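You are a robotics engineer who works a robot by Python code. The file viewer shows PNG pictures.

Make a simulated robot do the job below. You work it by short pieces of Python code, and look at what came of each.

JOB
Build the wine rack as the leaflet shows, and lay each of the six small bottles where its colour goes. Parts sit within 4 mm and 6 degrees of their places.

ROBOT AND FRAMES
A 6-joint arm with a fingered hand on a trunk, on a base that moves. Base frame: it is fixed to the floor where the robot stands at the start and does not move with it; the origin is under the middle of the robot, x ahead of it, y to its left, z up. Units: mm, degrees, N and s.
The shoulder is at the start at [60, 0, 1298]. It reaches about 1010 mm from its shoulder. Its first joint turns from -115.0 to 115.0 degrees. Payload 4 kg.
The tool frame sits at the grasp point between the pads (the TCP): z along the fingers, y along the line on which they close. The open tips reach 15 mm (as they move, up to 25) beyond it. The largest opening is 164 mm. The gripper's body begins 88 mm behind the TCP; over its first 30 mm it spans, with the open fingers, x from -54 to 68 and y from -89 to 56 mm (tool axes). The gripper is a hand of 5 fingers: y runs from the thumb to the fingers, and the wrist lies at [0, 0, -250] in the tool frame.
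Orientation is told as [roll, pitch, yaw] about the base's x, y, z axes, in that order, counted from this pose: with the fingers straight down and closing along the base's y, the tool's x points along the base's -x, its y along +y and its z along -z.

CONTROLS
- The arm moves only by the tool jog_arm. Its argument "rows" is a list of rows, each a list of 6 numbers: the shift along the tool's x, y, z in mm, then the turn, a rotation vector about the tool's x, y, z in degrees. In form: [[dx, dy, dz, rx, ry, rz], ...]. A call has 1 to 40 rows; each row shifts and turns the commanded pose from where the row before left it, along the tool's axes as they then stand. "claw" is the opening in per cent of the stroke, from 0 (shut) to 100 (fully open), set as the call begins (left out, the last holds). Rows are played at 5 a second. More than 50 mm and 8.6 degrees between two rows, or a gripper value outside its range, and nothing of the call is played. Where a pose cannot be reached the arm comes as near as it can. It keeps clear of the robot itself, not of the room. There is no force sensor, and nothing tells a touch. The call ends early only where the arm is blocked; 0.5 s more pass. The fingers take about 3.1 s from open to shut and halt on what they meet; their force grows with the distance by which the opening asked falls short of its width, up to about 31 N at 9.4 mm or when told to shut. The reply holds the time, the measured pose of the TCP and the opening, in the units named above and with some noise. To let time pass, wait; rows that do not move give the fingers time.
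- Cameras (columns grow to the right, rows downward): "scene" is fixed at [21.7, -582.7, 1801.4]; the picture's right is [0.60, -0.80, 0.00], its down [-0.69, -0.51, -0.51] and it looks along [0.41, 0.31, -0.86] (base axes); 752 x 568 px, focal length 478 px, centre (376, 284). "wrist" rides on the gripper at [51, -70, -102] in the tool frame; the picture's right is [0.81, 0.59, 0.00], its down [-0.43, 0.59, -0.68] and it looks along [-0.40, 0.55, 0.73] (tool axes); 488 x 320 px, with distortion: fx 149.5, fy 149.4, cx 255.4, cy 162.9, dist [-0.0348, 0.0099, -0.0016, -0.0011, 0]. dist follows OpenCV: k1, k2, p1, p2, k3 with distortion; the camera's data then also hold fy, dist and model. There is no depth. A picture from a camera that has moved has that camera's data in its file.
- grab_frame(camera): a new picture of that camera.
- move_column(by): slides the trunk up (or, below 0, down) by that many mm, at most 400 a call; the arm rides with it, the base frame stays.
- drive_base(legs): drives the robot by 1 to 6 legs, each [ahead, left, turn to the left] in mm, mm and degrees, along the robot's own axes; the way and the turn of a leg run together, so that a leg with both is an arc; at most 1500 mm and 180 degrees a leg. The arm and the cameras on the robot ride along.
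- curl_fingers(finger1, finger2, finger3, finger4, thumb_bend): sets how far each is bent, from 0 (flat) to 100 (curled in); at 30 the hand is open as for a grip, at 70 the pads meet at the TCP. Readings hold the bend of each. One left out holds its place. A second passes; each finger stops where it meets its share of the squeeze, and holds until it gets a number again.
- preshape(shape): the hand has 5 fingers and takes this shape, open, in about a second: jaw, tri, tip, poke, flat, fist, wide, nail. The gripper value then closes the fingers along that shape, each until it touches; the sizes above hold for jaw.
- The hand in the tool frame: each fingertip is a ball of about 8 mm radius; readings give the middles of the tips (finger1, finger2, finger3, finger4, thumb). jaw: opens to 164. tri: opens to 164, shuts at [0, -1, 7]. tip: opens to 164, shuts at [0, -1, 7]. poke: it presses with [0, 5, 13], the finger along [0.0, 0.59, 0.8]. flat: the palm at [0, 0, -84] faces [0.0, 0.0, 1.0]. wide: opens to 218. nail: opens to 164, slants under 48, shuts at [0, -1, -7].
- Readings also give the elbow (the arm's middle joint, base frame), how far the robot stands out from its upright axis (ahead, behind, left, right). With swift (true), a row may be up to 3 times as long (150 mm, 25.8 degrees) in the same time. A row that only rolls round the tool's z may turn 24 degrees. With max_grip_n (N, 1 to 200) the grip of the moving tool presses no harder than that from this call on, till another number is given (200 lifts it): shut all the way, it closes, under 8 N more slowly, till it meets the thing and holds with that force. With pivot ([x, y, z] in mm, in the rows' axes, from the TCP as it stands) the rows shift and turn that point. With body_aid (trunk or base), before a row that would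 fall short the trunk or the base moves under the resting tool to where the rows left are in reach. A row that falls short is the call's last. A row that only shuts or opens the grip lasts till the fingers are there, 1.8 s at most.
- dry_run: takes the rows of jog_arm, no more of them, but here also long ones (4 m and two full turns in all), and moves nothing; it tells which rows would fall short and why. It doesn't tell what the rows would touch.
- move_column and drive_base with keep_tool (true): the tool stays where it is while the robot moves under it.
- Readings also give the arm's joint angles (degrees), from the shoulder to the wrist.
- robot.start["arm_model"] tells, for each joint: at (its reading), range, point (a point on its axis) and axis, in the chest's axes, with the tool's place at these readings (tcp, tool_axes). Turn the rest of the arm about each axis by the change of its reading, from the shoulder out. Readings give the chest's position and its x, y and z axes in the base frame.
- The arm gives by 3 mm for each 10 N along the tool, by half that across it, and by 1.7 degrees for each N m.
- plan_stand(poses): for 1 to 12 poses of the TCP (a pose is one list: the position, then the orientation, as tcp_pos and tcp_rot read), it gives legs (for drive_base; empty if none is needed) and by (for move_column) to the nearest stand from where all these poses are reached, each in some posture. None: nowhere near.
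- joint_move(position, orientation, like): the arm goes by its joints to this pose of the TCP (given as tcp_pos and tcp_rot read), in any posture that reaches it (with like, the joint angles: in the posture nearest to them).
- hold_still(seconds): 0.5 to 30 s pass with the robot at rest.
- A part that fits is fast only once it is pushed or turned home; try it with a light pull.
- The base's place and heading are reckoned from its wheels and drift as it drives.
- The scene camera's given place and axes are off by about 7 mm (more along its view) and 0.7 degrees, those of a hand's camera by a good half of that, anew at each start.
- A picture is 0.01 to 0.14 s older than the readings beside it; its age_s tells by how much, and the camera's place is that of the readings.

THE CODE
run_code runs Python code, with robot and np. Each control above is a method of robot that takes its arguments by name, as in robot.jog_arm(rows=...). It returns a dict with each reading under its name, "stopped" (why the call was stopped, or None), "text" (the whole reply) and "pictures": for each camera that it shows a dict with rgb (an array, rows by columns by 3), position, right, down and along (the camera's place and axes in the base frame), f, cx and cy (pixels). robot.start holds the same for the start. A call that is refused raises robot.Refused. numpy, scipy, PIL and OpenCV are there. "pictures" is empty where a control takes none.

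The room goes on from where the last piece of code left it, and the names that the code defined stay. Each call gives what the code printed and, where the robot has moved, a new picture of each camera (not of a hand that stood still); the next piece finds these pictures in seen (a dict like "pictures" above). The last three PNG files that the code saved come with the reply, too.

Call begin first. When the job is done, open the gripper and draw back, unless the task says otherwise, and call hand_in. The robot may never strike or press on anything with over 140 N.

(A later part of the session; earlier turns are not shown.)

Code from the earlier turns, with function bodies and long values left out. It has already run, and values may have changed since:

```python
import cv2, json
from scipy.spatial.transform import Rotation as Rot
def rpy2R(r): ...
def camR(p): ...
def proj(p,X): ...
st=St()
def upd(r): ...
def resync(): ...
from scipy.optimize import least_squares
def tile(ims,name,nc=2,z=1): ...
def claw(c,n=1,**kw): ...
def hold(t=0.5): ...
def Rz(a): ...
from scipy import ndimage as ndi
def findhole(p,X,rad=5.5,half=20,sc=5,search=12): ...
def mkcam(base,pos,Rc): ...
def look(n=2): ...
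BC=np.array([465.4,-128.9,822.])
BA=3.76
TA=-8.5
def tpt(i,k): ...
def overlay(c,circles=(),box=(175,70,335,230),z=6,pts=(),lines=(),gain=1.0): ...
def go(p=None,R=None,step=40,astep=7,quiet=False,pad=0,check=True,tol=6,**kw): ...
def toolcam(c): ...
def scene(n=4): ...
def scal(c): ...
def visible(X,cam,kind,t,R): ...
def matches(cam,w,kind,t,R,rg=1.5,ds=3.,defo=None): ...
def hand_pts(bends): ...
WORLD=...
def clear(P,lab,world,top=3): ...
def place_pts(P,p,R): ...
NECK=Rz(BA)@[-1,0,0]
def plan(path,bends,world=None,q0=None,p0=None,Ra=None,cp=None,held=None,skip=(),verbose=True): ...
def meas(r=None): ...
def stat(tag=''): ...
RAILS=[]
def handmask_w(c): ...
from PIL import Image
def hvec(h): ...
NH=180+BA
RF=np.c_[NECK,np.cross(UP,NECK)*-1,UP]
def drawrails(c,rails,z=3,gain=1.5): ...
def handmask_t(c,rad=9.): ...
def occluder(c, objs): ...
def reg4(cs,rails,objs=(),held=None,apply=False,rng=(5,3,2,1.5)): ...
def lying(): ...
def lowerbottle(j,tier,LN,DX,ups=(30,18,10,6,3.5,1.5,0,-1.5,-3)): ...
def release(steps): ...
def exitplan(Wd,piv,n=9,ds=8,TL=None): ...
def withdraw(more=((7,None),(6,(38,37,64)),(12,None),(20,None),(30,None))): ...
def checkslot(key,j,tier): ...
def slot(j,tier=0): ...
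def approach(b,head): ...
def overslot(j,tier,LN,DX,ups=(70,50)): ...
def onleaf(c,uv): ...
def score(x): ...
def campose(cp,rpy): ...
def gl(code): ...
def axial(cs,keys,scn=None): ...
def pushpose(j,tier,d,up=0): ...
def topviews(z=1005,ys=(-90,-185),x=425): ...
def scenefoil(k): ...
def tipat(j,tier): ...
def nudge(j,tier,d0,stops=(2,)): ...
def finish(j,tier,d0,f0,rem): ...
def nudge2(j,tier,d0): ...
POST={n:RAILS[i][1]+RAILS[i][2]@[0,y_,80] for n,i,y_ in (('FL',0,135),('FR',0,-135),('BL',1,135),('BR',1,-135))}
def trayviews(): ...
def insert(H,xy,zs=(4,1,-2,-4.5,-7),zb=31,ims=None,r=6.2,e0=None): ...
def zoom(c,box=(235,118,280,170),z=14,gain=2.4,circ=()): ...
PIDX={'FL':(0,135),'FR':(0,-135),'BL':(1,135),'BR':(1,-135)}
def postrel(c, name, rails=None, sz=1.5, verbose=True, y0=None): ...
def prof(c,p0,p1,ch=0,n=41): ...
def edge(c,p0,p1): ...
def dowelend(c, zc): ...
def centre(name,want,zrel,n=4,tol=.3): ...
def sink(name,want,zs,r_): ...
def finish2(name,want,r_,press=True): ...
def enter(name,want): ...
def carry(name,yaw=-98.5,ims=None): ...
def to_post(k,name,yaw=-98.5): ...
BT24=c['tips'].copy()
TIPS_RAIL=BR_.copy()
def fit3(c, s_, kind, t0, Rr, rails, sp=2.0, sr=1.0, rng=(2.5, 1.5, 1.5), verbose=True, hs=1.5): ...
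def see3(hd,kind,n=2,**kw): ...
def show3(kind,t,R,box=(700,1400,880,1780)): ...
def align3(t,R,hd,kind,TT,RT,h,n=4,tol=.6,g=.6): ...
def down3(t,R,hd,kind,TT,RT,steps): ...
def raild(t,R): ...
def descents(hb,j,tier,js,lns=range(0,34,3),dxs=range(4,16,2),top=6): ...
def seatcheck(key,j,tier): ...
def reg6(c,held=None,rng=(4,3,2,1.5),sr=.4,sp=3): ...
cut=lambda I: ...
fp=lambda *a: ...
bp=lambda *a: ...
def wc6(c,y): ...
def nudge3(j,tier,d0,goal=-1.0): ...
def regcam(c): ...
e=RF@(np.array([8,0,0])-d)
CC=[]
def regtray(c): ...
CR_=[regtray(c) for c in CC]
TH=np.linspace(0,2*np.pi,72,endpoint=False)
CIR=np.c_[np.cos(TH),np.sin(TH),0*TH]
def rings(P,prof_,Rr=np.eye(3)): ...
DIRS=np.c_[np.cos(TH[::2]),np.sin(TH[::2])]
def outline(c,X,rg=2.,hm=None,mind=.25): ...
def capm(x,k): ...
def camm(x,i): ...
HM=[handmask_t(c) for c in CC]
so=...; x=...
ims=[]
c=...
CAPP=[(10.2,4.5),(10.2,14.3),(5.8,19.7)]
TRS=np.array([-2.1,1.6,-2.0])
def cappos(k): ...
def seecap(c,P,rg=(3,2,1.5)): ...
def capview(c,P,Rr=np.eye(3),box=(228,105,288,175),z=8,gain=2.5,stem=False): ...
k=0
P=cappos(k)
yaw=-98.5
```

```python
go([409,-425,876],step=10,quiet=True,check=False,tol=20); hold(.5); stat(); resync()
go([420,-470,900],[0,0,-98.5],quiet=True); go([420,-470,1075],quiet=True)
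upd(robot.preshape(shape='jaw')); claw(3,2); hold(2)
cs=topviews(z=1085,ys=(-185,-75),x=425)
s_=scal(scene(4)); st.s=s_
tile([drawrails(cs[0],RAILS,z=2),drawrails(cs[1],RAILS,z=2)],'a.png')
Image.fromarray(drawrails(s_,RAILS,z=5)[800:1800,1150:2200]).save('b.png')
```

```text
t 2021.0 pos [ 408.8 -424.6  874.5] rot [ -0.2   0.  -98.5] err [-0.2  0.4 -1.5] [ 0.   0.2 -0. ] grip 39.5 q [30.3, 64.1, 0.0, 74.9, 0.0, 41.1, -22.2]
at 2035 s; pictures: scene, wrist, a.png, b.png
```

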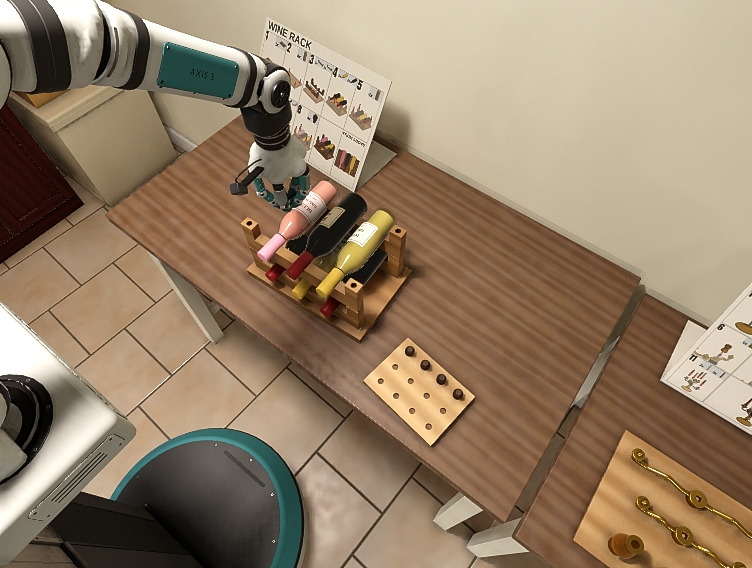

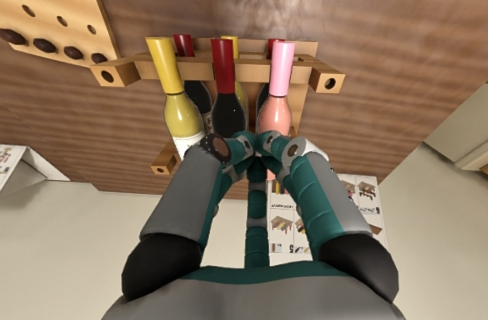

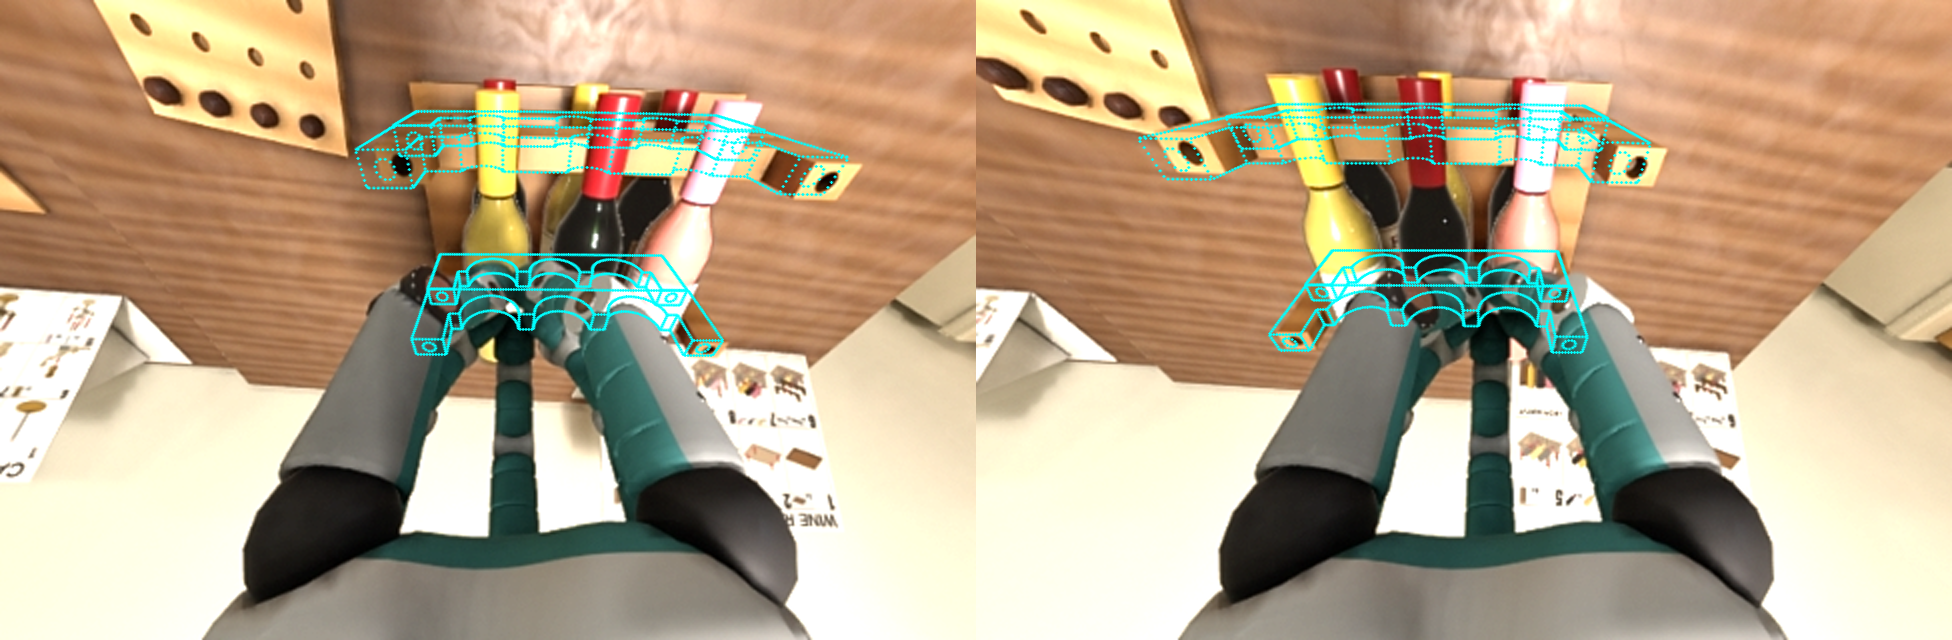

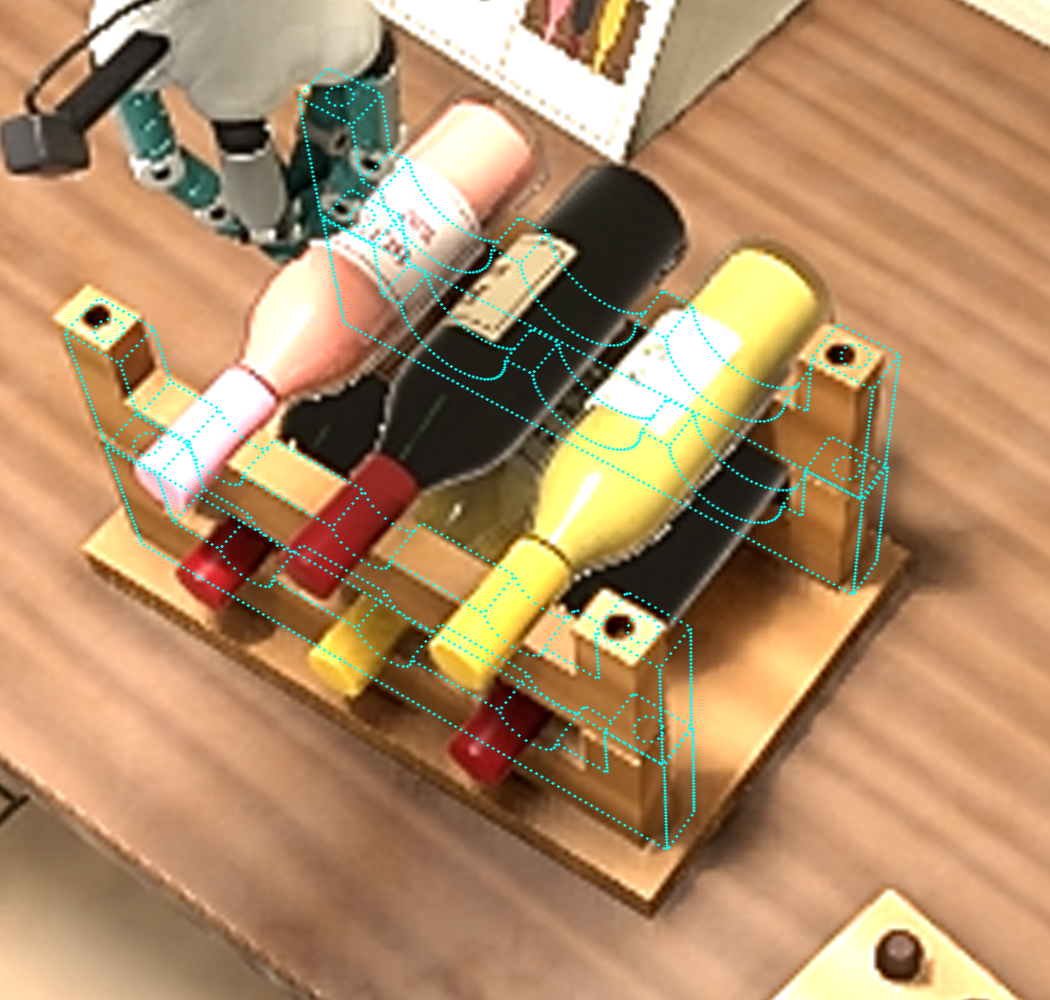

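```python
RAILS0=[(k,t.copy(),R.copy()) for k,t,R in RAILS]; BC0=BC.copy(); BA0=float(BA)
def moved(y,rails=None):
    E=Rz(y[2]); pv=BC*[1,1,0]; return [(k,E@(t-pv)+pv+[y[0],y[1],0],E@R) for k,t,R in (rails or RAILS)]
def fitrack(cams,y0,rng=(3,2,1.5,1.5),rails=None):
    y=np.array(y0,float); rails=rails or RAILS
    for rg in rng:
        Rs=moved(y,rails); E=Rz(y[2]); pv=BC*[1,1,0]; bot=[(E@(b_-pv)+pv+[y[0],y[1],0],E@a_) for b_,a_ in lying()]; M=[]
        for cam,w in cams:
            oc=occluder(cam,bot)
            for i,(kd,t,R) in enumerate(Rs):
                m=matches(cam,w,kd,t,R,rg=rg,ds=2.)
                if not m: continue
                W=m[1]@R.T+t; k=oc(cam,W)
                for k2,t2,R2 in Rs:
                    if t2 is not t: k&=visible((W-t2)@R2,cam,k2,t2,R2)
                if k.sum()>2: M.append((cam,i,[a[k] for a in m[1:]]))
        def f(y):
            Rs=moved(y,rails); r_=np.concatenate([((proj(cam,m[0]@Rs[i][2].T+Rs[i][1])-m[1])*m[2]).sum(1)*m[3]/.6 for cam,i,m in M]); return np.sign(r_)*np.sqrt(np.log1p(r_**2))
        so=least_squares(f,y); y=so.x
    print('rack moved',np.round(y,2),[len(m[2][0]) for m in M],'rms %.2f'%np.sqrt(np.mean(so.fun**2))); return y
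s2=mkcam(s_,s_['position'],camR(s_)@Rot.from_rotvec([.04,.03,0],degrees=True).as_matrix())
ys=fitrack([(s2,0)],[-1,9,-1.2],rng=(2.5,2,1.5,1.5)); yw=fitrack([(c_,1) for c_ in cs],ys,rng=(5,3,2,1.5))
Rs=moved(yw); tile([drawrails(cs[0],Rs,z=2),drawrails(cs[1],Rs,z=2)],'a.png')
Image.fromarray(drawrails(s2,moved(ys),z=5)[800:1800,1150:2200]).save('b.png')
```

```text
rack moved [-0.3  7.4 -1.4] [387, 174, 586, 284] rms 0.37
rack moved [-1.   9.3 -1.2] [174, 32, 549, 143, 210, 41, 582, 132] rms 0.46
at 2035 s; pictures: a.png, b.png
```

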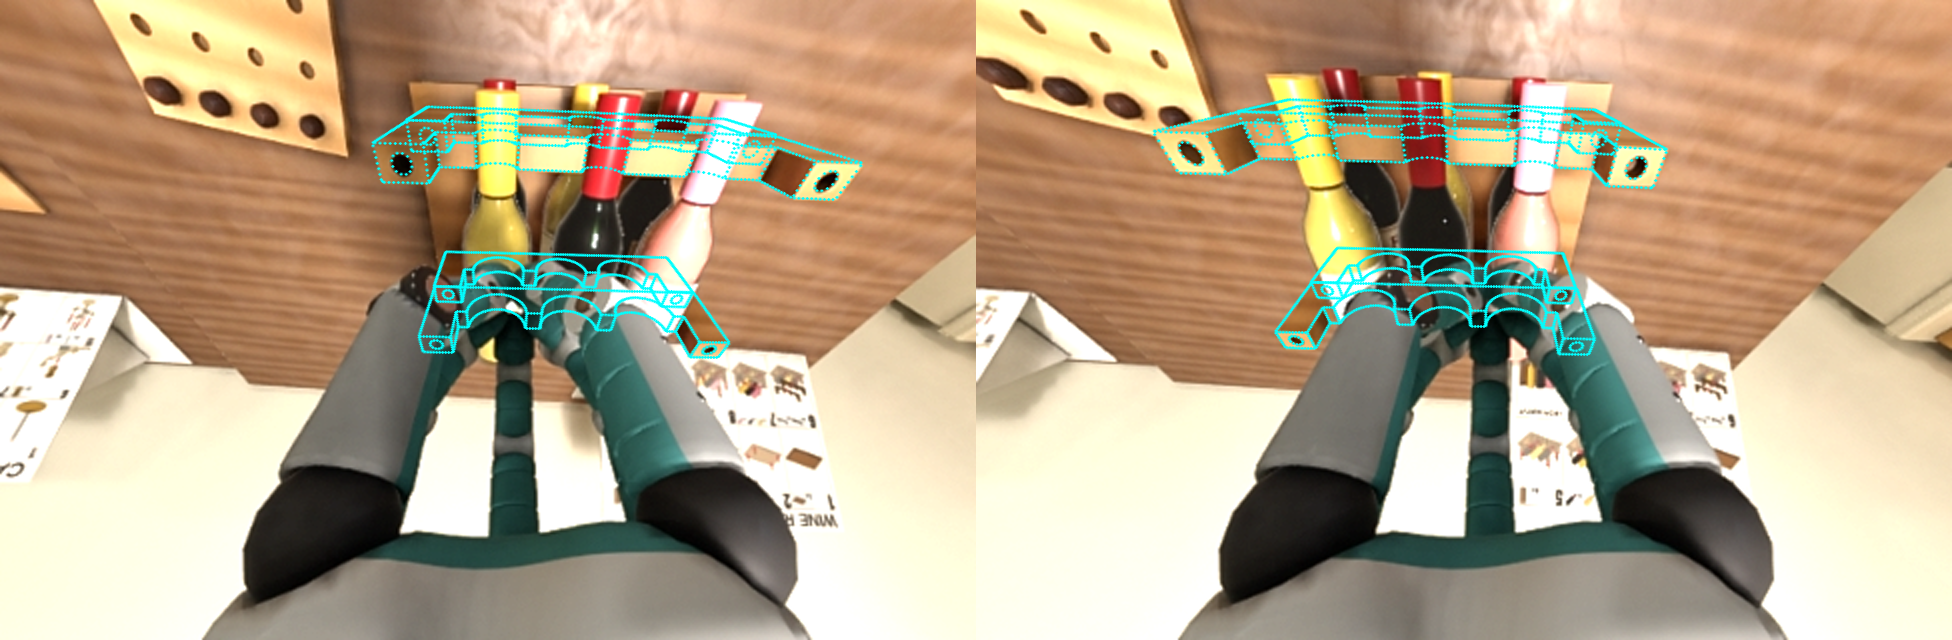

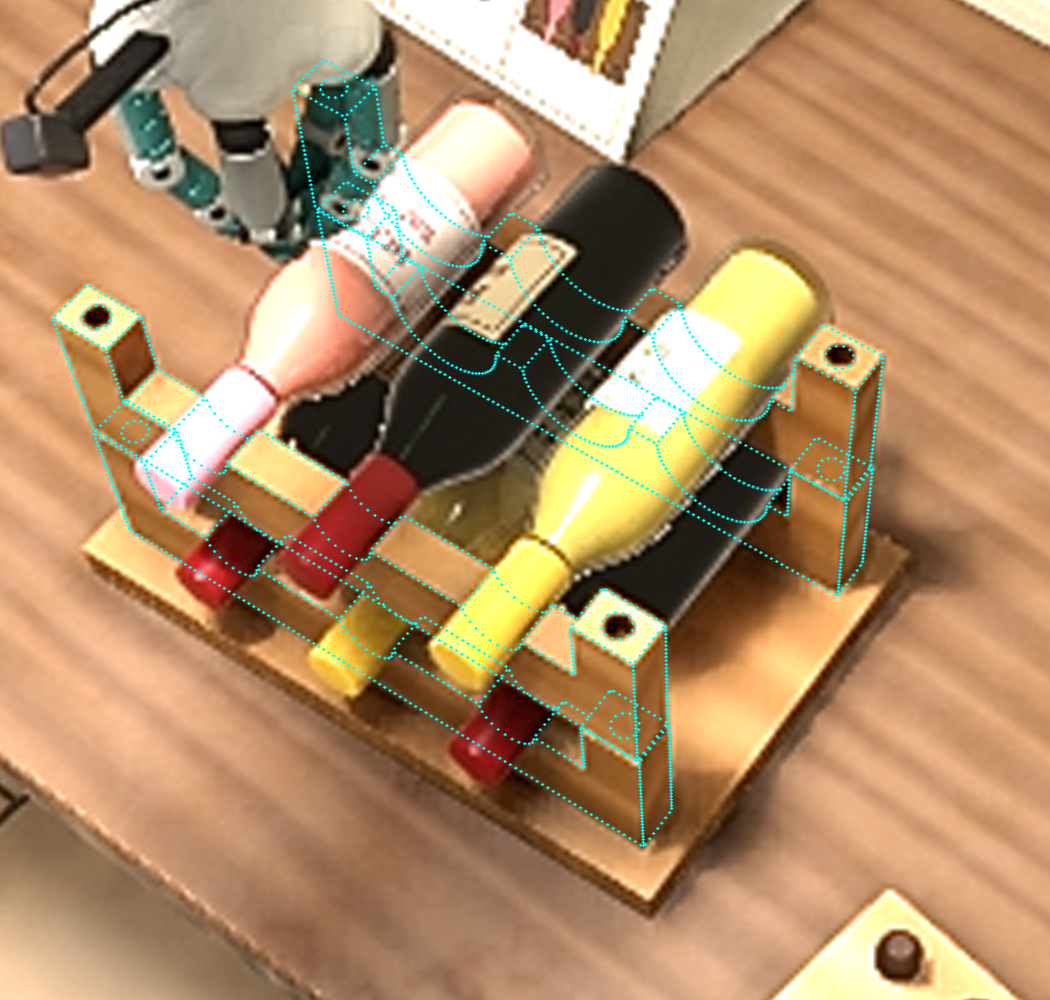

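```python
WORLD0={k:v for k,v in WORLD.items()}; POST0={k:v.copy() for k,v in POST.items()}; NECK0=NECK.copy(); RF0=RF.copy(); NH0=NH
def setrack(y):
    global RAILS,BC,BA,NECK,RF,NH
    E=Rz(y[2]); pv=BC0*[1,1,0]; T_=lambda p:E@(np.array(p,float)-pv)+pv+[y[0],y[1],0]
    RAILS=[(k,T_(t),E@R) for k,t,R in RAILS0]; BC=T_(BC0); BA=BA0+y[2]; NECK=E@NECK0; RF=E@RF0; NH=NH0+y[2]
    for k,v in POST0.items(): POST[k]=T_(v)
    for k,v in WORLD0.items():
        if k in ('front1','front2','back1','back2'): WORLD[k]=('rail',v[1],T_(v[2]),E@v[3])
        elif k=='board': WORLD[k]=('box',T_(v[1]),v[2],E@v[3])
        elif k[0] in 'LU': WORLD[k]=('bottle',T_(v[1]),E@v[2])
    st.rack=np.array(y,float)
setrack(ys); reg4(cs,RAILS,lying(),rng=(4,3,2,1.5),apply=True)
o=axial([regcam(c_) for c_ in cs],['U1','U0','U-1'])
c=look(1); TJ=np.array(c['tips']); print(TJ)
_,t1,R1=RAILS[0]; F_=t1+R1@[0,150,38]; print(F_)
for dn in (25,35):
  for roll in (0,36,90,180,-90):
    zt=R1@np.array([0,-np.cos(np.radians(dn)),-np.sin(np.radians(dn))]); xt=np.cross([0,0,1.],zt); xt/=np.linalg.norm(xt); Rp=np.c_[xt,np.cross(zt,xt),zt]@Rz(roll)
    P_,lab_=hand_pts(TJ); W_=place_pts(P_,F_,Rp); d_=((W_[:,:3]-F_)@R1[:,1]-W_[:,3]); k_=np.abs((W_[:,:3]-F_)@R1[:,0])<14; pc=F_-R1[:,1]*d_[k_].min()
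    print(dn,roll,pc,clear(place_pts(P_,pc,Rp),lab_,WORLD,4))
    plan([([400,150,1085],[0,0,-50]),(pc+[0,100,110],Rp),(pc+[0,15,0],Rp)],TJ)
```

```text
drift [0.7, -1.96, -0.13, -0.14] sd [0.05, 0.07, 0.12, 0.02] n [136, 20, 345, 92, 155, 28, 371, 82] rms 0.53
drift [0.2, -2.04, -0.32, -0.1] sd [0.07, 0.13, 0.19, 0.03] n [138, 21, 346, 92] rms 0.44
drift [1.01, -1.83, 0.17, -0.21] sd [0.06, 0.1, 0.16, 0.03] n [152, 29, 369, 83] rms 0.45
U1 [[-0.5, 0.3], [0.0, 0.3]]
U0 [[1.5, 1.0], [0.6, 0.9]]
U-1 [[-1.0, -0.2], [0.4, -0.7]]
[[ 10.1  -2.6   7.4]
 [  7.   10.3   7.3]
 [ -7.1  10.3   7.6]
 [-10.8  -2.9   6.9]
 [  0.2 -13.    8.2]]
[380.2  26.  861.2]
25 0 [379.3  45.5 861.2] [(0.9, 'f3', 'front1'), (1.2, 'f2', 'front1'), (6.6, 'f1', 'front1'), (7.1, 'f4', 'front1')]
[ 400.  150. 1085.] q [-26.  36.  91.   0.  53. -15.] margin 28 (j6) err 0.0 dq 2 (85.6, 'th', 'front2')
[379.3 145.5 971.2] q [-44.  80.  50. -44. 101. 144.] margin -20 (j6) err 0.0 dq 11 (98.9, 'f3', 'front2')
[379.3  60.5 861.2] q [-38.  88.  54. -48.  90. 150.] margin -17 (j6) err 0.0 dq 2 (15.9, 'f3', 'front1')
25 36 [379.3  46.2 861.2] [(0.9, 'f2', 'front1'), (4.1, 'f3', 'front1'), (4.5, 'f1', 'front1'), (9.8, 'th', 'front1')]
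[ 400.  150. 1085.] q [-26.  36.  91.   0.  53. -15.] margin 28 (j6) err 0.0 dq 2 (85.6, 'th', 'front2')
[379.3 146.2 971.2] q [-44.  80.  49. -44. 101. 180.] margin -20 (j6) err 0.0 dq 12 (99.8, 'f2', 'front2')
[379.3  61.2 861.2] q [-39.  88.  54. -48.  90. 186.] margin -18 (j6) err 0.0 dq 2 (15.9, 'f2', 'front1')
25 90 [379.4  45.3 861.2] [(0.9, 'f1', 'front1'), (2.3, 'f2', 'front1'), (4.8, 'th', 'front1'), (8.0, 'f3', 'front1')]
[ 400.  150. 1085.] q [-26.  36.  91.   0.  53. -15.] margin 28 (j6) err 0.0 dq 2 (85.6, 'th', 'front2')
[379.4 145.3 971.2] q [ -44.   80.   50.  -44.  101. -126.] margin -28 (j6) err 0.0 dq 5 (99.7, 'f1', 'front2')
[379.4  60.3 861.2] q [ -38.   88.   54.  -48.   89. -120.] margin -17 (j6) err 0.0 dq 2 (15.9, 'f1', 'front1')
25 180 [379.3  47.2 861.2] [(0.9, 'th', 'front1'), (6.0, 'f1', 'front1'), (6.4, 'f4', 'front1'), (11.3, 'f3', 'front1')]
[ 400.  150. 1085.] q [-26.  36.  91.   0.  53. -15.] margin 28 (j6) err 0.0 dq 2 (85.6, 'th', 'front2')
[379.3 147.2 971.2] q [-44.  81.  49. -44. 101. -36.] margin -20 (j6) err 0.0 dq 4 (99.5, 'th', 'front2')
[379.3  62.2 861.2] q [-39.  88.  54. -48.  90. -30.] margin -18 (j6) err 0.0 dq 2 (15.9, 'th', 'front1')
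25 -90 [379.4  45.1 861.2] [(0.9, 'f4', 'front1'), (1.9, 'f3', 'front1'), (4.4, 'th', 'front1'), (8.1, 'f2', 'front1')]
[ 400.  150. 1085.] q [-26.  36.  91.   0.  53. -15.] margin 28 (j6) err 0.0 dq 2 (85.6, 'th', 'front2')
[379.4 145.1 971.2] q [-44.  80.  50. -44. 101.  54.] margin -20 (j6) err 0.0 dq 9 (99.5, 'f4', 'front2')
[379.4  60.1 861.2] q [-38.  88.  54. -48.  89.  60.] margin -17 (j6) err 0.0 dq 2 (15.9, 'f4', 'front1')
35 0 [379.3  46.4 861.2] [(0.9, 'f3', 'front1'), (1.2, 'f2', 'front1'), (8.5, 'f1', 'front1'), (9.0, 'f4', 'front1')]
[ 400.  150. 1085.] q [-26.  36.  91.   0.  53. -15.] margin 28 (j6) err 0.0 dq 2 (85.6, 'th', 'front2')
[379.3 146.4 971.2] q [-43.  72.  59. -39.  90. 145.] margin -9 (j6) err 0.0 dq 10 (98.7, 'f3', 'front2')
[379.3  61.4 861.2] q [-37.  80.  64. -44.  79. 150.] margin -7 (j6) err 0.0 dq 2 (15.9, 'f3', 'front1')
35 36 [379.3  47.4 861.2] [(0.9, 'f2', 'front1'), (5.4, 'f3', 'front1'), (5.8, 'f1', 'front1'), (13.3, 'f4', 'front1')]
[ 400.  150. 1085.] q [-26.  36.  91.   0.  53. -15.] margin 28 (j6) err 0.0 dq 2 (85.6, 'th', 'front2')
[379.3 147.4 971.2] q [-43.  73.  59. -39.  91. 181.] margin -10 (j6) err 0.0 dq 11 (99.8, 'f2', 'front2')
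[379.3  62.4 861.2] q [-37.  80.  64. -44.  79. 186.] margin -14 (j7) err 0.0 dq 2 (15.9, 'f2', 'front1')
35 90 [379.3  46.1 861.2] [(0.9, 'f1', 'front1'), (2.8, 'f2', 'front1'), (6.3, 'th', 'front1'), (10.6, 'f3', 'front1')]
[ 400.  150. 1085.] q [-26.  36.  91.   0.  53. -15.] margin 28 (j6) err 0.0 dq 2 (85.6, 'th', 'front2')
[379.3 146.1 971.2] q [ -43.   72.   59.  -39.   90. -125.] margin -16 (j6) err 0.0 dq 5 (99.7, 'f1', 'front2')
[379.3  61.1 861.2] q [ -37.   80.   64.  -44.   79. -120.] margin -7 (j6) err 0.0 dq 2 (15.9, 'f1', 'front1')
35 180 [379.2  48.5 861.2] [(0.9, 'th', 'front1'), (7.5, 'f1', 'front1'), (7.8, 'f4', 'front1'), (14.8, 'f3', 'front1')]
[ 400.  150. 1085.] q [-26.  36.  91.   0.  53. -15.] margin 28 (j6) err 0.0 dq 2 (85.6, 'th', 'front2')
[379.2 148.5 971.2] q [-43.  73.  59. -39.  91. -35.] margin -10 (j6) err 0.0 dq 4 (99.6, 'th', 'front2')
[379.2  63.5 861.2] q [-37.  80.  64. -44.  79. -30.] margin -7 (j6) err 0.0 dq 2 (15.9, 'th', 'front1')
35 -90 [379.3  46.1 861.2] [(0.9, 'f4', 'front1'), (2.5, 'f3', 'front1'), (6.2, 'th', 'front1'), (10.8, 'f2', 'front1')]
[ 400.  150. 1085.] q [-26.  36.  91.   0.  53. -15.] margin 28 (j6) err 0.0 dq 2 (85.6, 'th', 'front2')
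[379.3 146.1 971.2] q [-43.  72.  59. -39.  90.  55.] margin -9 (j6) err 0.0 dq 9 (99.6, 'f4', 'front2')
[379.3  61.1 861.2] q [-37.  80.  65. -44.  79.  60.] margin -7 (j6) err 0.0 dq 2 (15.9, 'f4', 'front1')
at 2036 s; pictures: scene, wrist
```

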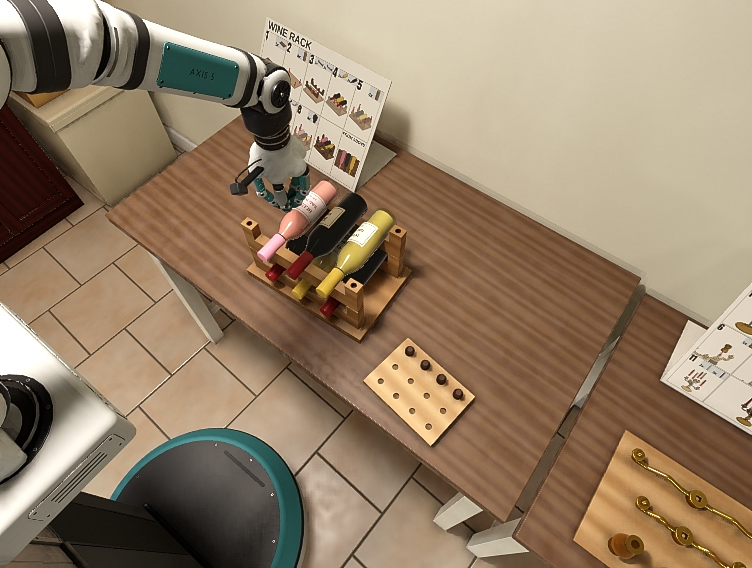

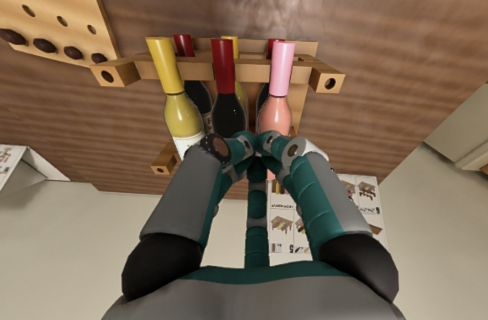

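```python
def pushatt(dn,hd_,roll):
    zt=np.r_[np.cos(np.radians(dn))*hvec(hd_)[:2],-np.sin(np.radians(dn))]; xt=np.cross([0,0,1.],zt); xt/=np.linalg.norm(xt); Rp=np.c_[xt,np.cross(zt,xt),zt]@Rz(roll)
    P_,lab_=hand_pts(TJ); W_=place_pts(P_,F_,Rp); d_=((W_[:,:3]-F_)@R1[:,1]-W_[:,3]); i=d_.argmin(); pc=F_-R1[:,1]*d_[i]-R1[:,0]*((W_[i,:3]-F_)@R1[:,0])
    return pc,Rp,clear(place_pts(P_,pc,Rp),lab_,WORLD,4)
for dn,hd_,roll in ((35,-65,180),(40,-68,180),(40,-68,144),(40,-68,216),(35,-60,150)):
    pc,Rp,cl=pushatt(dn,hd_,roll); print(dn,hd_,roll,pc,cl)
    plan([([400,150,1085],[0,0,-50]),(pc+[0,70,70],Rp),(pc+[0,15,0],Rp)],TJ)
```

```text
35 -65 180 [374.   47.2 861.2] [(0.9, 'th', 'front1'), (3.2, 'f1', 'front1'), (11.3, 'f2', 'front1'), (11.5, 'f4', 'front1')]
[ 400.  150. 1085.] q [-26.  36.  91.   0.  53. -15.] margin 28 (j6) err 0.0 dq 2 (85.6, 'th', 'front2')
[374.  117.2 931.2] q [-45.  65.  83. -56.  70. -32.] margin 11 (j6) err 0.0 dq 4 (69.9, 'th', 'front2')
[374.   62.2 861.2] q [-41.  72.  85. -62.  64. -25.] margin 13 (j6) err 0.0 dq 2 (15.9, 'th', 'front1')
40 -68 180 [374.5  48.  861.2] [(0.9, 'th', 'front1'), (4.5, 'f1', 'front1'), (11.7, 'f4', 'front1'), (12.7, 'th', 'front2')]
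[ 400.  150. 1085.] q [-26.  36.  91.   0.  53. -15.] margin 28 (j6) err 0.0 dq 2 (85.6, 'th', 'front2')
[374.5 118.  931.2] q [-43.  63.  83. -51.  67. -34.] margin 14 (j6) err 0.0 dq 4 (69.8, 'th', 'front2')
[374.5  63.  861.2] q [-39.  70.  85. -58.  61. -28.] margin 16 (j6) err 0.0 dq 2 (15.9, 'th', 'front1')
40 -68 144 [381.9  46.8 861.2] [(0.9, 'f1', 'front1'), (4.3, 'th', 'front1'), (6.7, 'f2', 'front1'), (12.7, 'f1', 'front2')]
[ 400.  150. 1085.] q [-26.  36.  91.   0.  53. -15.] margin 28 (j6) err 0.0 dq 2 (85.6, 'th', 'front2')
[381.9 116.8 931.2] q [-43.  64.  82. -51.  67. -71.] margin 10 (j6) err 0.0 dq 3 (69.8, 'f1', 'front2')
[381.9  61.8 861.2] q [-38.  70.  84. -58.  61. -65.] margin 16 (j6) err 0.0 dq 2 (15.9, 'f1', 'front1')
40 -68 216 [382.2  49.2 861.2] [(0.9, 'th', 'front1'), (8.3, 'f4', 'front1'), (9.5, 'f1', 'front1'), (13.0, 'th', 'front2')]
[ 400.  150. 1085.] q [-26.  36.  91.   0.  53. -15.] margin 28 (j6) err 0.0 dq 2 (85.6, 'th', 'front2')
[382.2 119.2 931.2] q [-43.  64.  82. -51.  67.   1.] margin 14 (j6) err 0.0 dq 5 (69.8, 'th', 'front2')
[382.2  64.2 861.2] q [-39.  70.  83. -57.  61.   7.] margin 15 (j6) err 0.0 dq 2 (15.9, 'th', 'front1')
35 -60 150 [381.1  46.9 861.2] [(0.9, 'f1', 'front1'), (5.2, 'th', 'front1'), (5.7, 'f2', 'front1'), (14.8, 'f3', 'front1')]
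[ 400.  150. 1085.] q [-26.  36.  91.   0.  53. -15.] margin 28 (j6) err 0.0 dq 2 (85.6, 'th', 'front2')
[381.1 116.9 931.2] q [-45.  64.  86. -60.  67. -62.] margin 11 (j6) err 0.0 dq 4 (69.8, 'f1', 'front2')
[381.1  61.9 861.2] q [-40.  71.  87. -67.  61. -55.] margin 16 (j6) err 0.0 dq 2 (15.9, 'f1', 'front1')
at 2036 s; pictures: none, as the robot has not moved
```

```python
pc,Rp,cl=pushatt(35,-65,165); m_=(TJ[0]+TJ[4])/2; pc=pc-R1[:,0]*((pc+Rp@m_-F_)@R1[:,0]); print(pc,cl)
path=[([400,150,1085],[0,0,-50]),(pc+[0,70,70],Rp),(pc+[0,8,0],Rp)]
ok,_=plan(path,TJ); assert ok
go(*path[0],quiet=True); claw(0,1,max_grip_n=31); go(*path[1],astep=5,step=25,quiet=True); go(*path[2],step=12,quiet=True); hold(.5)
def racknow(y0):
    s_=scal(scene(3)); st.s=mkcam(s_,s_['position'],camR(s_)@Rot.from_rotvec([.04,.03,0],degrees=True).as_matrix()); y=fitrack([(st.s,0)],np.array(y0)-st.rack,rng=(2,1.5,1.5)); return st.rack+y
yr=racknow(ys); e0=(st.p-meas()[0])@R1[:,1]
go(pc+[0,0,0],step=3,quiet=True,tol=12)
for i in range(12):
    go(st.p-R1[:,1]*2,step=1.5,quiet=True,tol=16); yr=racknow(yr); setrack(yr); front=yr[1]-80*np.radians(yr[2]); e=(st.p-meas()[0])@R1[:,1]-e0
    print(i,'rack',np.round(yr,2),'front %.1f'%front,'hand held back %.1f'%-e)
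    if front<1.2 or -e>11: break
print(st.r['fingertips'])
```

```text
[377.6  46.  861.2] [(0.9, 'f1', 'front1'), (1.7, 'th', 'front1'), (7.9, 'f2', 'front1'), (13.2, 'f4', 'front1')]
[ 400.  150. 1085.] q [-26.  36.  91.   0.  53. -15.] margin 28 (j6) err 0.0 dq 2 (85.6, 'th', 'front2')
[377.6 116.  931.2] q [-44.  65.  83. -56.  70. -47.] margin 11 (j6) err 0.0 dq 4 (69.8, 'f1', 'front2')
[377.6  54.  861.2] q [-40.  72.  85. -63.  63. -40.] margin 13 (j6) err 0.0 dq 2 (8.9, 'f1', 'front1')
rack moved [-0.  0. -0.] [359, 171, 526, 451] rms 0.36
rack moved [-0.  -0.1 -0. ] [350, 170, 521, 455] rms 0.36
0 rack [-0.3  7.3 -1.4] front 9.3 hand held back 3.1
rack moved [ 0.  -0.1  0. ] [351, 179, 530, 455] rms 0.37
1 rack [-0.3  7.2 -1.4] front 9.2 hand held back 4.6
rack moved [ 0.1 -0.5  0.1] [353, 161, 527, 453] rms 0.38
2 rack [-0.2  6.7 -1.3] front 8.6 hand held back 4.2
rack moved [-0.  -1.1  0.2] [351, 159, 535, 450] rms 0.40
3 rack [-0.3  5.6 -1.1] front 7.2 hand held back 2.5
rack moved [0. 0. 0.] [343, 164, 535, 455] rms 0.40
4 rack [-0.2  5.6 -1.1] front 7.1 hand held back 4.3
rack moved [ 0.  -0.1  0. ] [340, 165, 524, 455] rms 0.41
5 rack [-0.2  5.5 -1.1] front 7.0 hand held back 6.0
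rack moved [ 0. -0.  0.] [344, 165, 523, 453] rms 0.41
6 rack [-0.2  5.5 -1.1] front 7.0 hand held back 7.9
rack moved [-0.  -0.4  0.1] [348, 174, 527, 449] rms 0.41
7 rack [-0.2  5.1 -1. ] front 6.5 hand held back 9.6
rack moved [ 0.3 -1.8  0.3] [354, 162, 531, 442] rms 0.42
8 rack [ 0.1  3.4 -0.7] front 4.4 hand held back 8.7
rack moved [ 0.1 -0.6  0.1] [354, 162, 515, 449] rms 0.40
9 rack [ 0.2  2.8 -0.7] front 3.7 hand held back 9.9
rack moved [ 0.4 -2.3  0.3] [357, 158, 521, 454] rms 0.41
10 rack [ 0.6  0.5 -0.3] front 1.0 hand held back 9.1
[[-2.2, 4.8, 5.8], [-7.0, 9.2, 6.5], [-9.2, 1.7, 8.3], [-3.7, -3.2, 10.0], [-0.6, -3.7, 4.4]]
at 2054 s; pictures: scene, wrist
```

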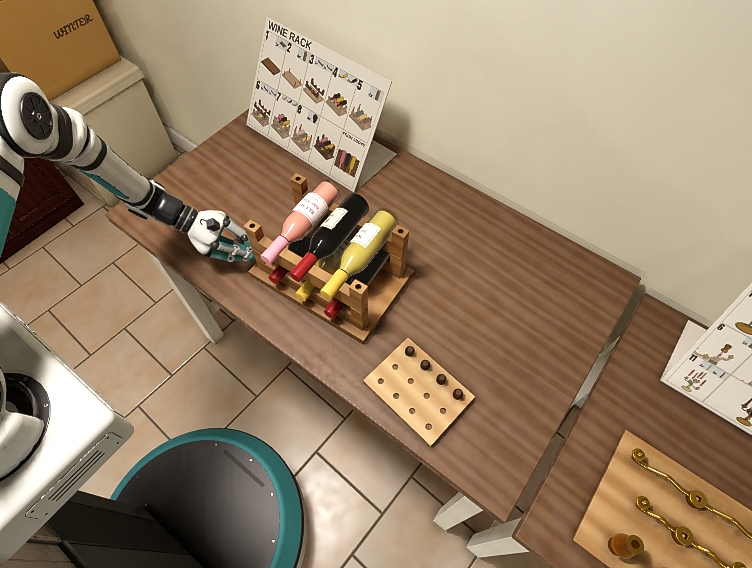

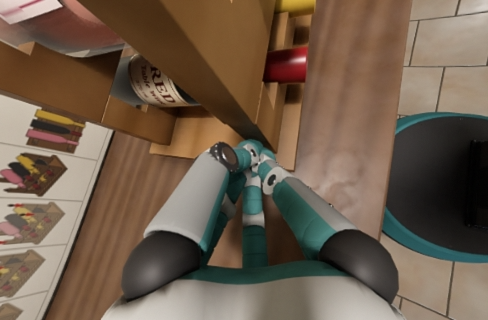

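```python
go(st.p+R1[:,1]*14,step=4,quiet=True,tol=16); go(st.p+R1[:,1]*30,step=10,quiet=True)
yr=racknow(yr); setrack(yr); print(yr)
claw(3,1); c=look(1)
path=[(pc+[0,70,70],Rp),([400,150,1085],[0,0,-50]),([425,-75,1085],[0,0,-50])]; ok,_=plan(path,c['tips']); assert ok
for a in path: go(*a,astep=5,step=25,quiet=True)
cs=topviews(z=1085,ys=(-75,-185),x=425); reg4(cs,RAILS,lying(),rng=(4,3,2,1.5),apply=True)
o=axial([regcam(c_) for c_ in cs],['U1','U0','U-1','L1','L0','L-1'])
for k in range(4):
    P=cappos(k); print(k,P)
    for yaw in (-55,-70,-98.5):
        Wd={a:b_ for a,b_ in WORLD.items() if a not in ('pegs2','table')}; Wd.update({'cap%d'%i:('box',cappos(i)+[0,0,10],[10,10,10],Rz(TA)) for i in range(4) if i!=k})
        L=[]
        for tips_ in (BT24,TIPS_RAIL):
            P_,lab_=hand_pts(tips_); L.append(min(clear(place_pts(P_,P+[0,0,z_],rpy2R([0,0,yaw])),lab_,{a:v for a,v in Wd.items() if a!='tray'},1)[0] for z_ in (18,50,90,130,170)))
        print('  ',yaw,L)
```

```text
rack moved [-0.   0.1 -0. ] [381, 171, 550, 454] rms 0.42
[ 0.6  0.6 -0.4]
[377.6 116.  931.2] q [-44.  65.  83. -56.  70. -47.] margin 11 (j6) err 0.0 dq 2 (43.5, 'f1', 'front1')
[ 400.  150. 1085.] q [-26.  36.  91.   0.  53. -15.] margin 11 (j6) err 0.0 dq 4 (80.7, 'f1', 'front2')
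[ 425.  -75. 1085.] q [ -3.  32.  98.   0.  50. -37.] margin 29 (j6) err 0.0 dq 2 (88.1, 'f1', 'front2')
drift [0.04, 1.44, 0.41, 0.16] sd [0.04, 0.07, 0.12, 0.02] n [157, 26, 371, 57, 147, 26, 362, 75] rms 0.51
drift [-0.29, 1.53, 0.57, 0.17] sd [0.06, 0.1, 0.16, 0.03] n [160, 26, 372, 59] rms 0.49
drift [0.46, 1.5, 0.13, 0.17] sd [0.06, 0.12, 0.19, 0.03] n [143, 25, 357, 76] rms 0.43
U1 [[-0.2, 0.3], [3.0, 0.2]]
U0 [[0.2, 0.8], [1.5, 1.0]]
U-1 [[-1.2, -0.8], [-1.1, -0.1]]
L1 [[-4.2, -3.8], [0.0, -4.3]]
L0 [[0.2, -3.5], [-0.4, -4.2]]
L-1 [[0.5, -2.9], [-5.5, -6.4]]
0 [ 406.1 -393.6  814.5]
   -55 [(10.4, 'th', 'cap1'), (12.3, 'th', 'cap1')]
   -70 [(8.9, 'f4', 'cap3'), (-2.3, 'f4', 'cap2')]
   -98.5 [(-11.3, 'f1', 'front1'), (-2.2, 'f1', 'board')]
1 [ 399.4 -438.1  814.5]
   -55 [(-4.7, 'f2', 'cap0'), (3.8, 'f2', 'cap0')]
   -70 [(-1.3, 'f2', 'cap0'), (-2.3, 'f4', 'cap3')]
   -98.5 [(13.8, 'f2', 'cap0'), (10.3, 'f4', 'cap3')]
2 [ 392.8 -482.6  814.5]
   -55 [(-4.7, 'f2', 'cap1'), (3.8, 'f2', 'cap1')]
   -70 [(-1.3, 'f2', 'cap1'), (5.5, 'f2', 'cap1')]
   -98.5 [(13.8, 'f2', 'cap1'), (9.9, 'f1', 'cap0')]
3 [ 386.1 -527.1  814.5]
   -55 [(-4.7, 'f2', 'cap2'), (3.8, 'f2', 'cap2')]
   -70 [(-1.3, 'f2', 'cap2'), (5.5, 'f2', 'cap2')]
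   -98.5 [(13.8, 'f2', 'cap2'), (9.9, 'f1', 'cap1')]
at 2070 s; pictures: scene, wrist
```

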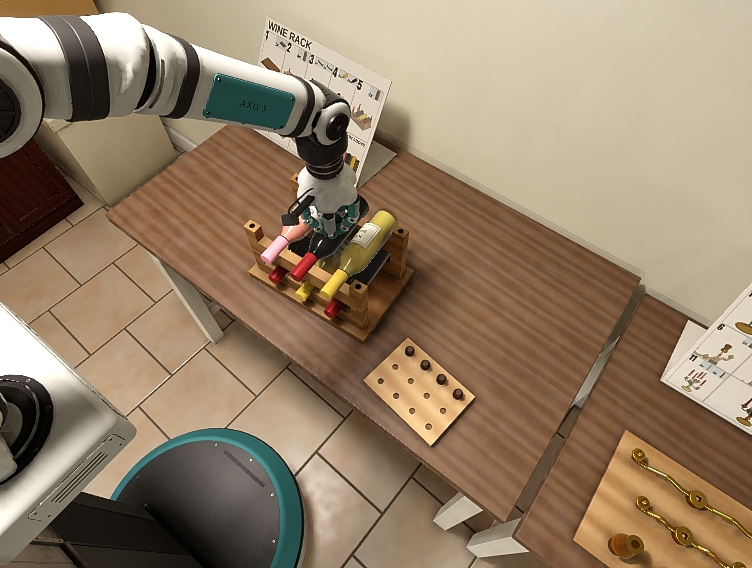

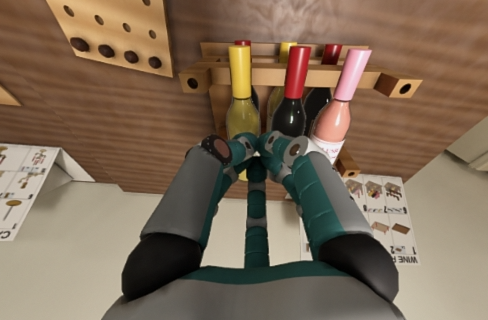

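```python
WORLD.pop('pegs2',None)
for i in range(4): WORLD['cap%d'%i]=('box',cappos(i)+[0,0,10],[10,10,10],Rz(TA))
def sgo(path,tips=None,skip=(),step=35,held=None):
    tips=np.array(st.r['fingertips']) if tips is None else tips
    ok,_=plan(path,tips,skip=skip,held=held,verbose=False)
    if not ok: plan(path,tips,skip=skip,held=held); raise RuntimeError('path is not clear')
    for a in path: go(*a,step=step,quiet=True)
upd(robot.preshape(shape='tip')); claw(24,2,max_grip_n=12); hold(1.5)
k=0; P=cappos(k); yaw=-55; Y_=[0,0,yaw]
sgo([([P[0],P[1],1085],Y_),(P+[0,0,80],Y_)]); sgo([(P+[0,0,45],Y_)],step=12); c=look(3); cr=regtray(c); P1=seecap(c,P); ims=[capview(c,P1)]
e=st.p-c['tp']; sgo([(P1+[0,0,28]+e,Y_)],step=6); c=look(3); cr=regtray(c); P2=seecap(c,P1); ims.append(capview(c,P2)); print(c['tips'],st.p-c['tp'])
tile(ims,'a.png')
```

```text
5 [ 1.5 -1.6  1.8 -0.   0.  -0.3] rms 0.45 6.54
cap n 31 moved [1.  0.1 0.1] in tool [-0.3  0.3 42.8] rms 0.76
5 [ 1.1 -1.5  2.  -0.   0.  -0.3] rms 0.47 6.51
cap n 24 moved [ 0.5 -0.  -0.4] in tool [ 0.9  0.5 28.8] rms 0.44
[[ 111.5  -35.7  -10.7]
 [  16.6   22.     6. ]
 [ -16.    21.7    6.9]
 [-111.5  -35.1   -9.3]
 [   0.5  -27.9    7.1]] [-0.8  0.7  1.8]
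at 2083 s; pictures: scene, wrist, a.png
```

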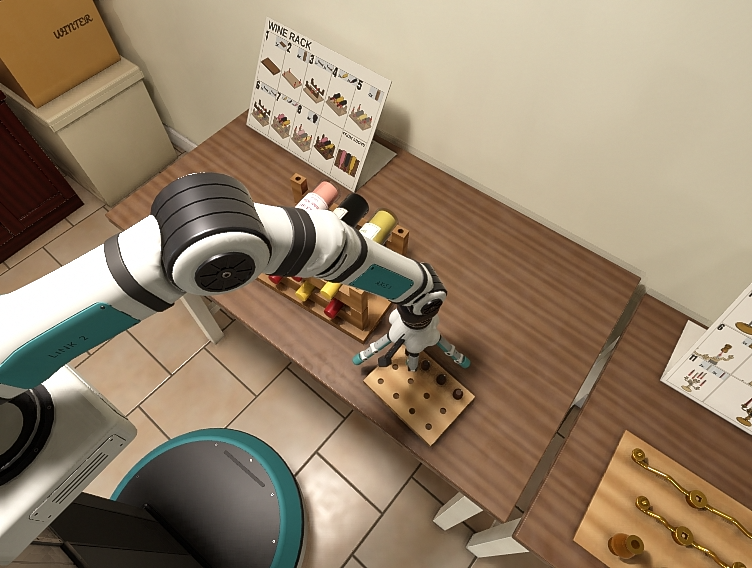

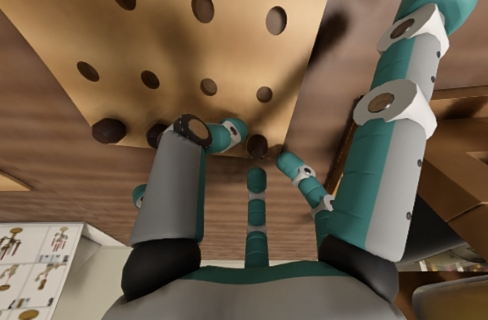

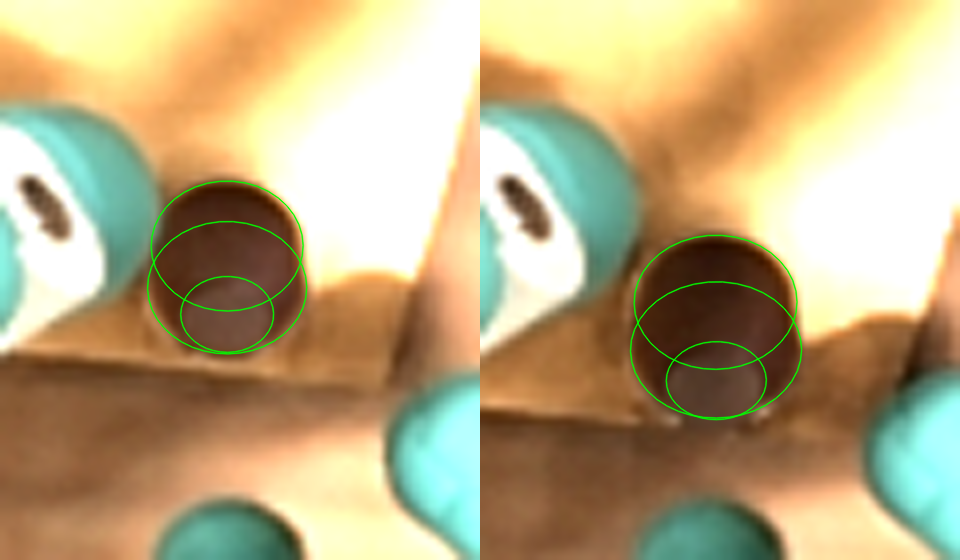

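```python
r0=c['tR'].T@(P2-c['tp'])
sgo([(st.p+st.R@(r0-[0,.5,17.8]),Y_)],step=4,skip=('cap%d'%k,)); c=look(3); cr=regtray(c); P3=seecap(c,P2); ims=[capview(c,P3)]
claw(0,1,max_grip_n=12); hold(1.5); c=look(2); ims.append(capview(c,P3)); print(c['tips'])
WORLD.pop('cap%d'%k); go(st.p+[0,0,16],step=3,quiet=True); c=look(2); ims.append(zoom(c,box=(228,105,288,175),z=8,gain=2.5))
go(st.p+[-20,0,20],step=8,quiet=True); c=look(4); ims.append(zoom(c,box=(228,105,288,175),z=8,gain=2.5)); print(c['tips']); CH=c
Image.fromarray(np.concatenate(ims,1)).save('a.png')
```

```text
5 [ 1.  -1.2  1.7 -0.   0.  -0.3] rms 0.41 6.53
cap n 28 moved [ 0.8 -0.3 -0.5] in tool [-0.7  0.7 18.2] rms 0.44
[[ 90.6 -28.9   3.4]
 [  9.9  12.6   6. ]
 [ -9.4  12.5   6.2]
 [-89.9 -28.4   5.3]
 [ -0.5 -14.    6.9]]
[[ 89.7 -29.3   5.4]
 [  9.6  13.    6.1]
 [ -9.   13.    5.6]
 [-89.9 -28.4   5.3]
 [  0.6 -14.1   6.4]]
at 2092 s; pictures: scene, wrist, a.png
```

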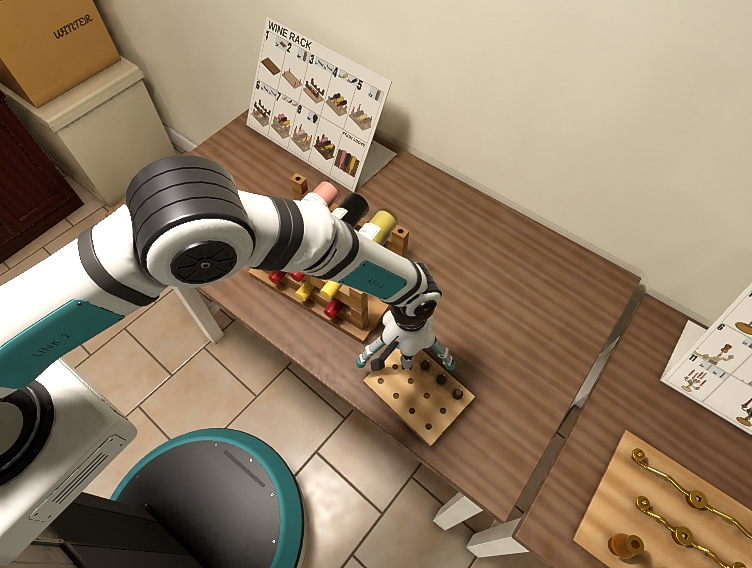

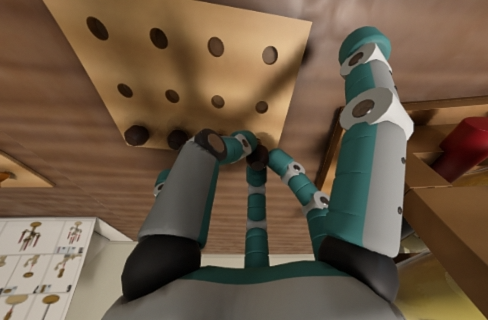

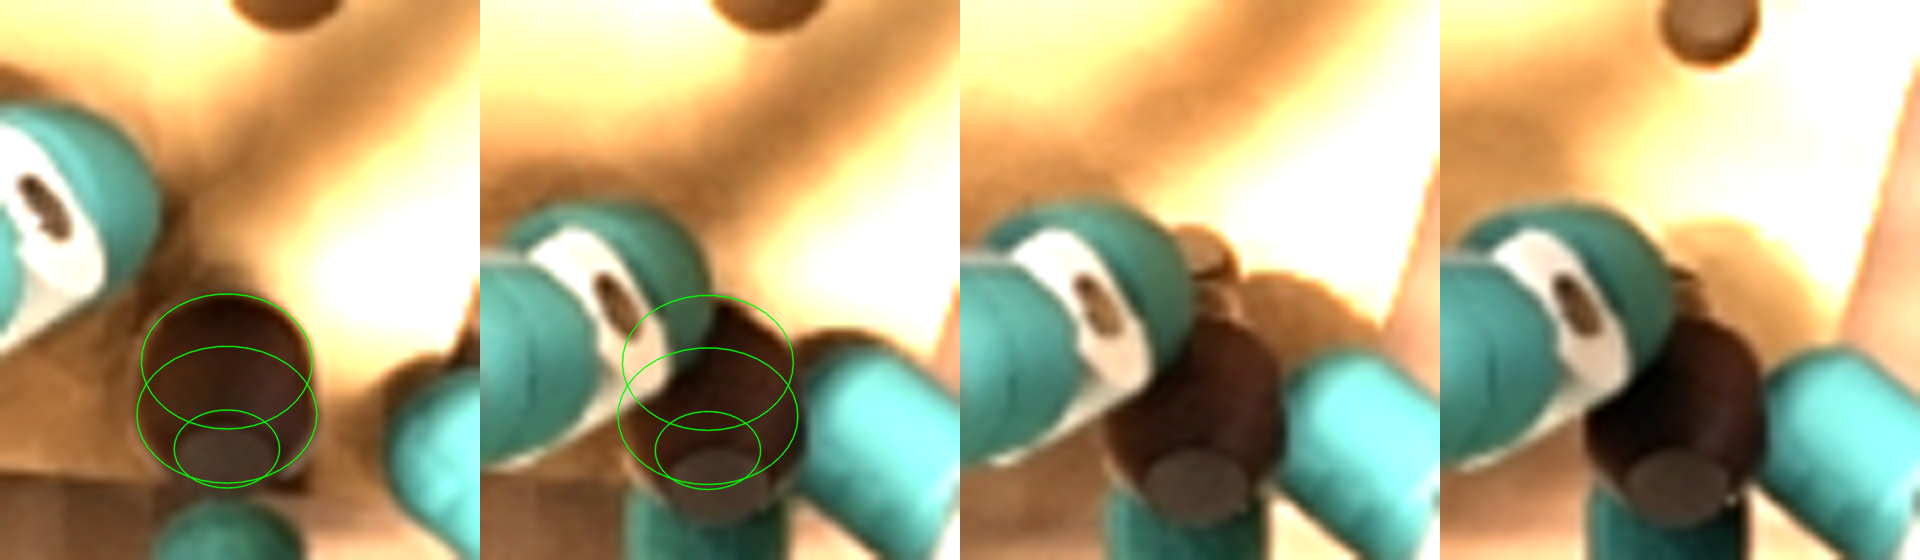

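```python
c=look(6); CH=c; tc=toolcam(c)
def gam(c,box,z=16,g=.55):
    im=(255*(c['rgb'][box[1]:box[3],box[0]:box[2]]/255.)**g).astype(np.uint8); return cv2.resize(im,None,fx=z,fy=z,interpolation=cv2.INTER_CUBIC)
box=(238,126,278,178); I0=gam(c,box); I1=I0.copy()
def drawtool(I,X,box,z=16,col=(0,255,0)): cv2.polylines(I,[np.round(((proj(tc,X)-box[:2]+.5)*z-.5)*16).astype(np.int32)],True,col,1,cv2.LINE_AA,4)
for r_,z_ in CAPP+[(6,-10)]: drawtool(I1,np.array([-1.5,2.3,18.2-z_])+r_*CIR,box)
Image.fromarray(np.concatenate([I0,I1],1)).save('a.png')
```

```text
at 2093 s; pictures: scene, wrist, a.png
```

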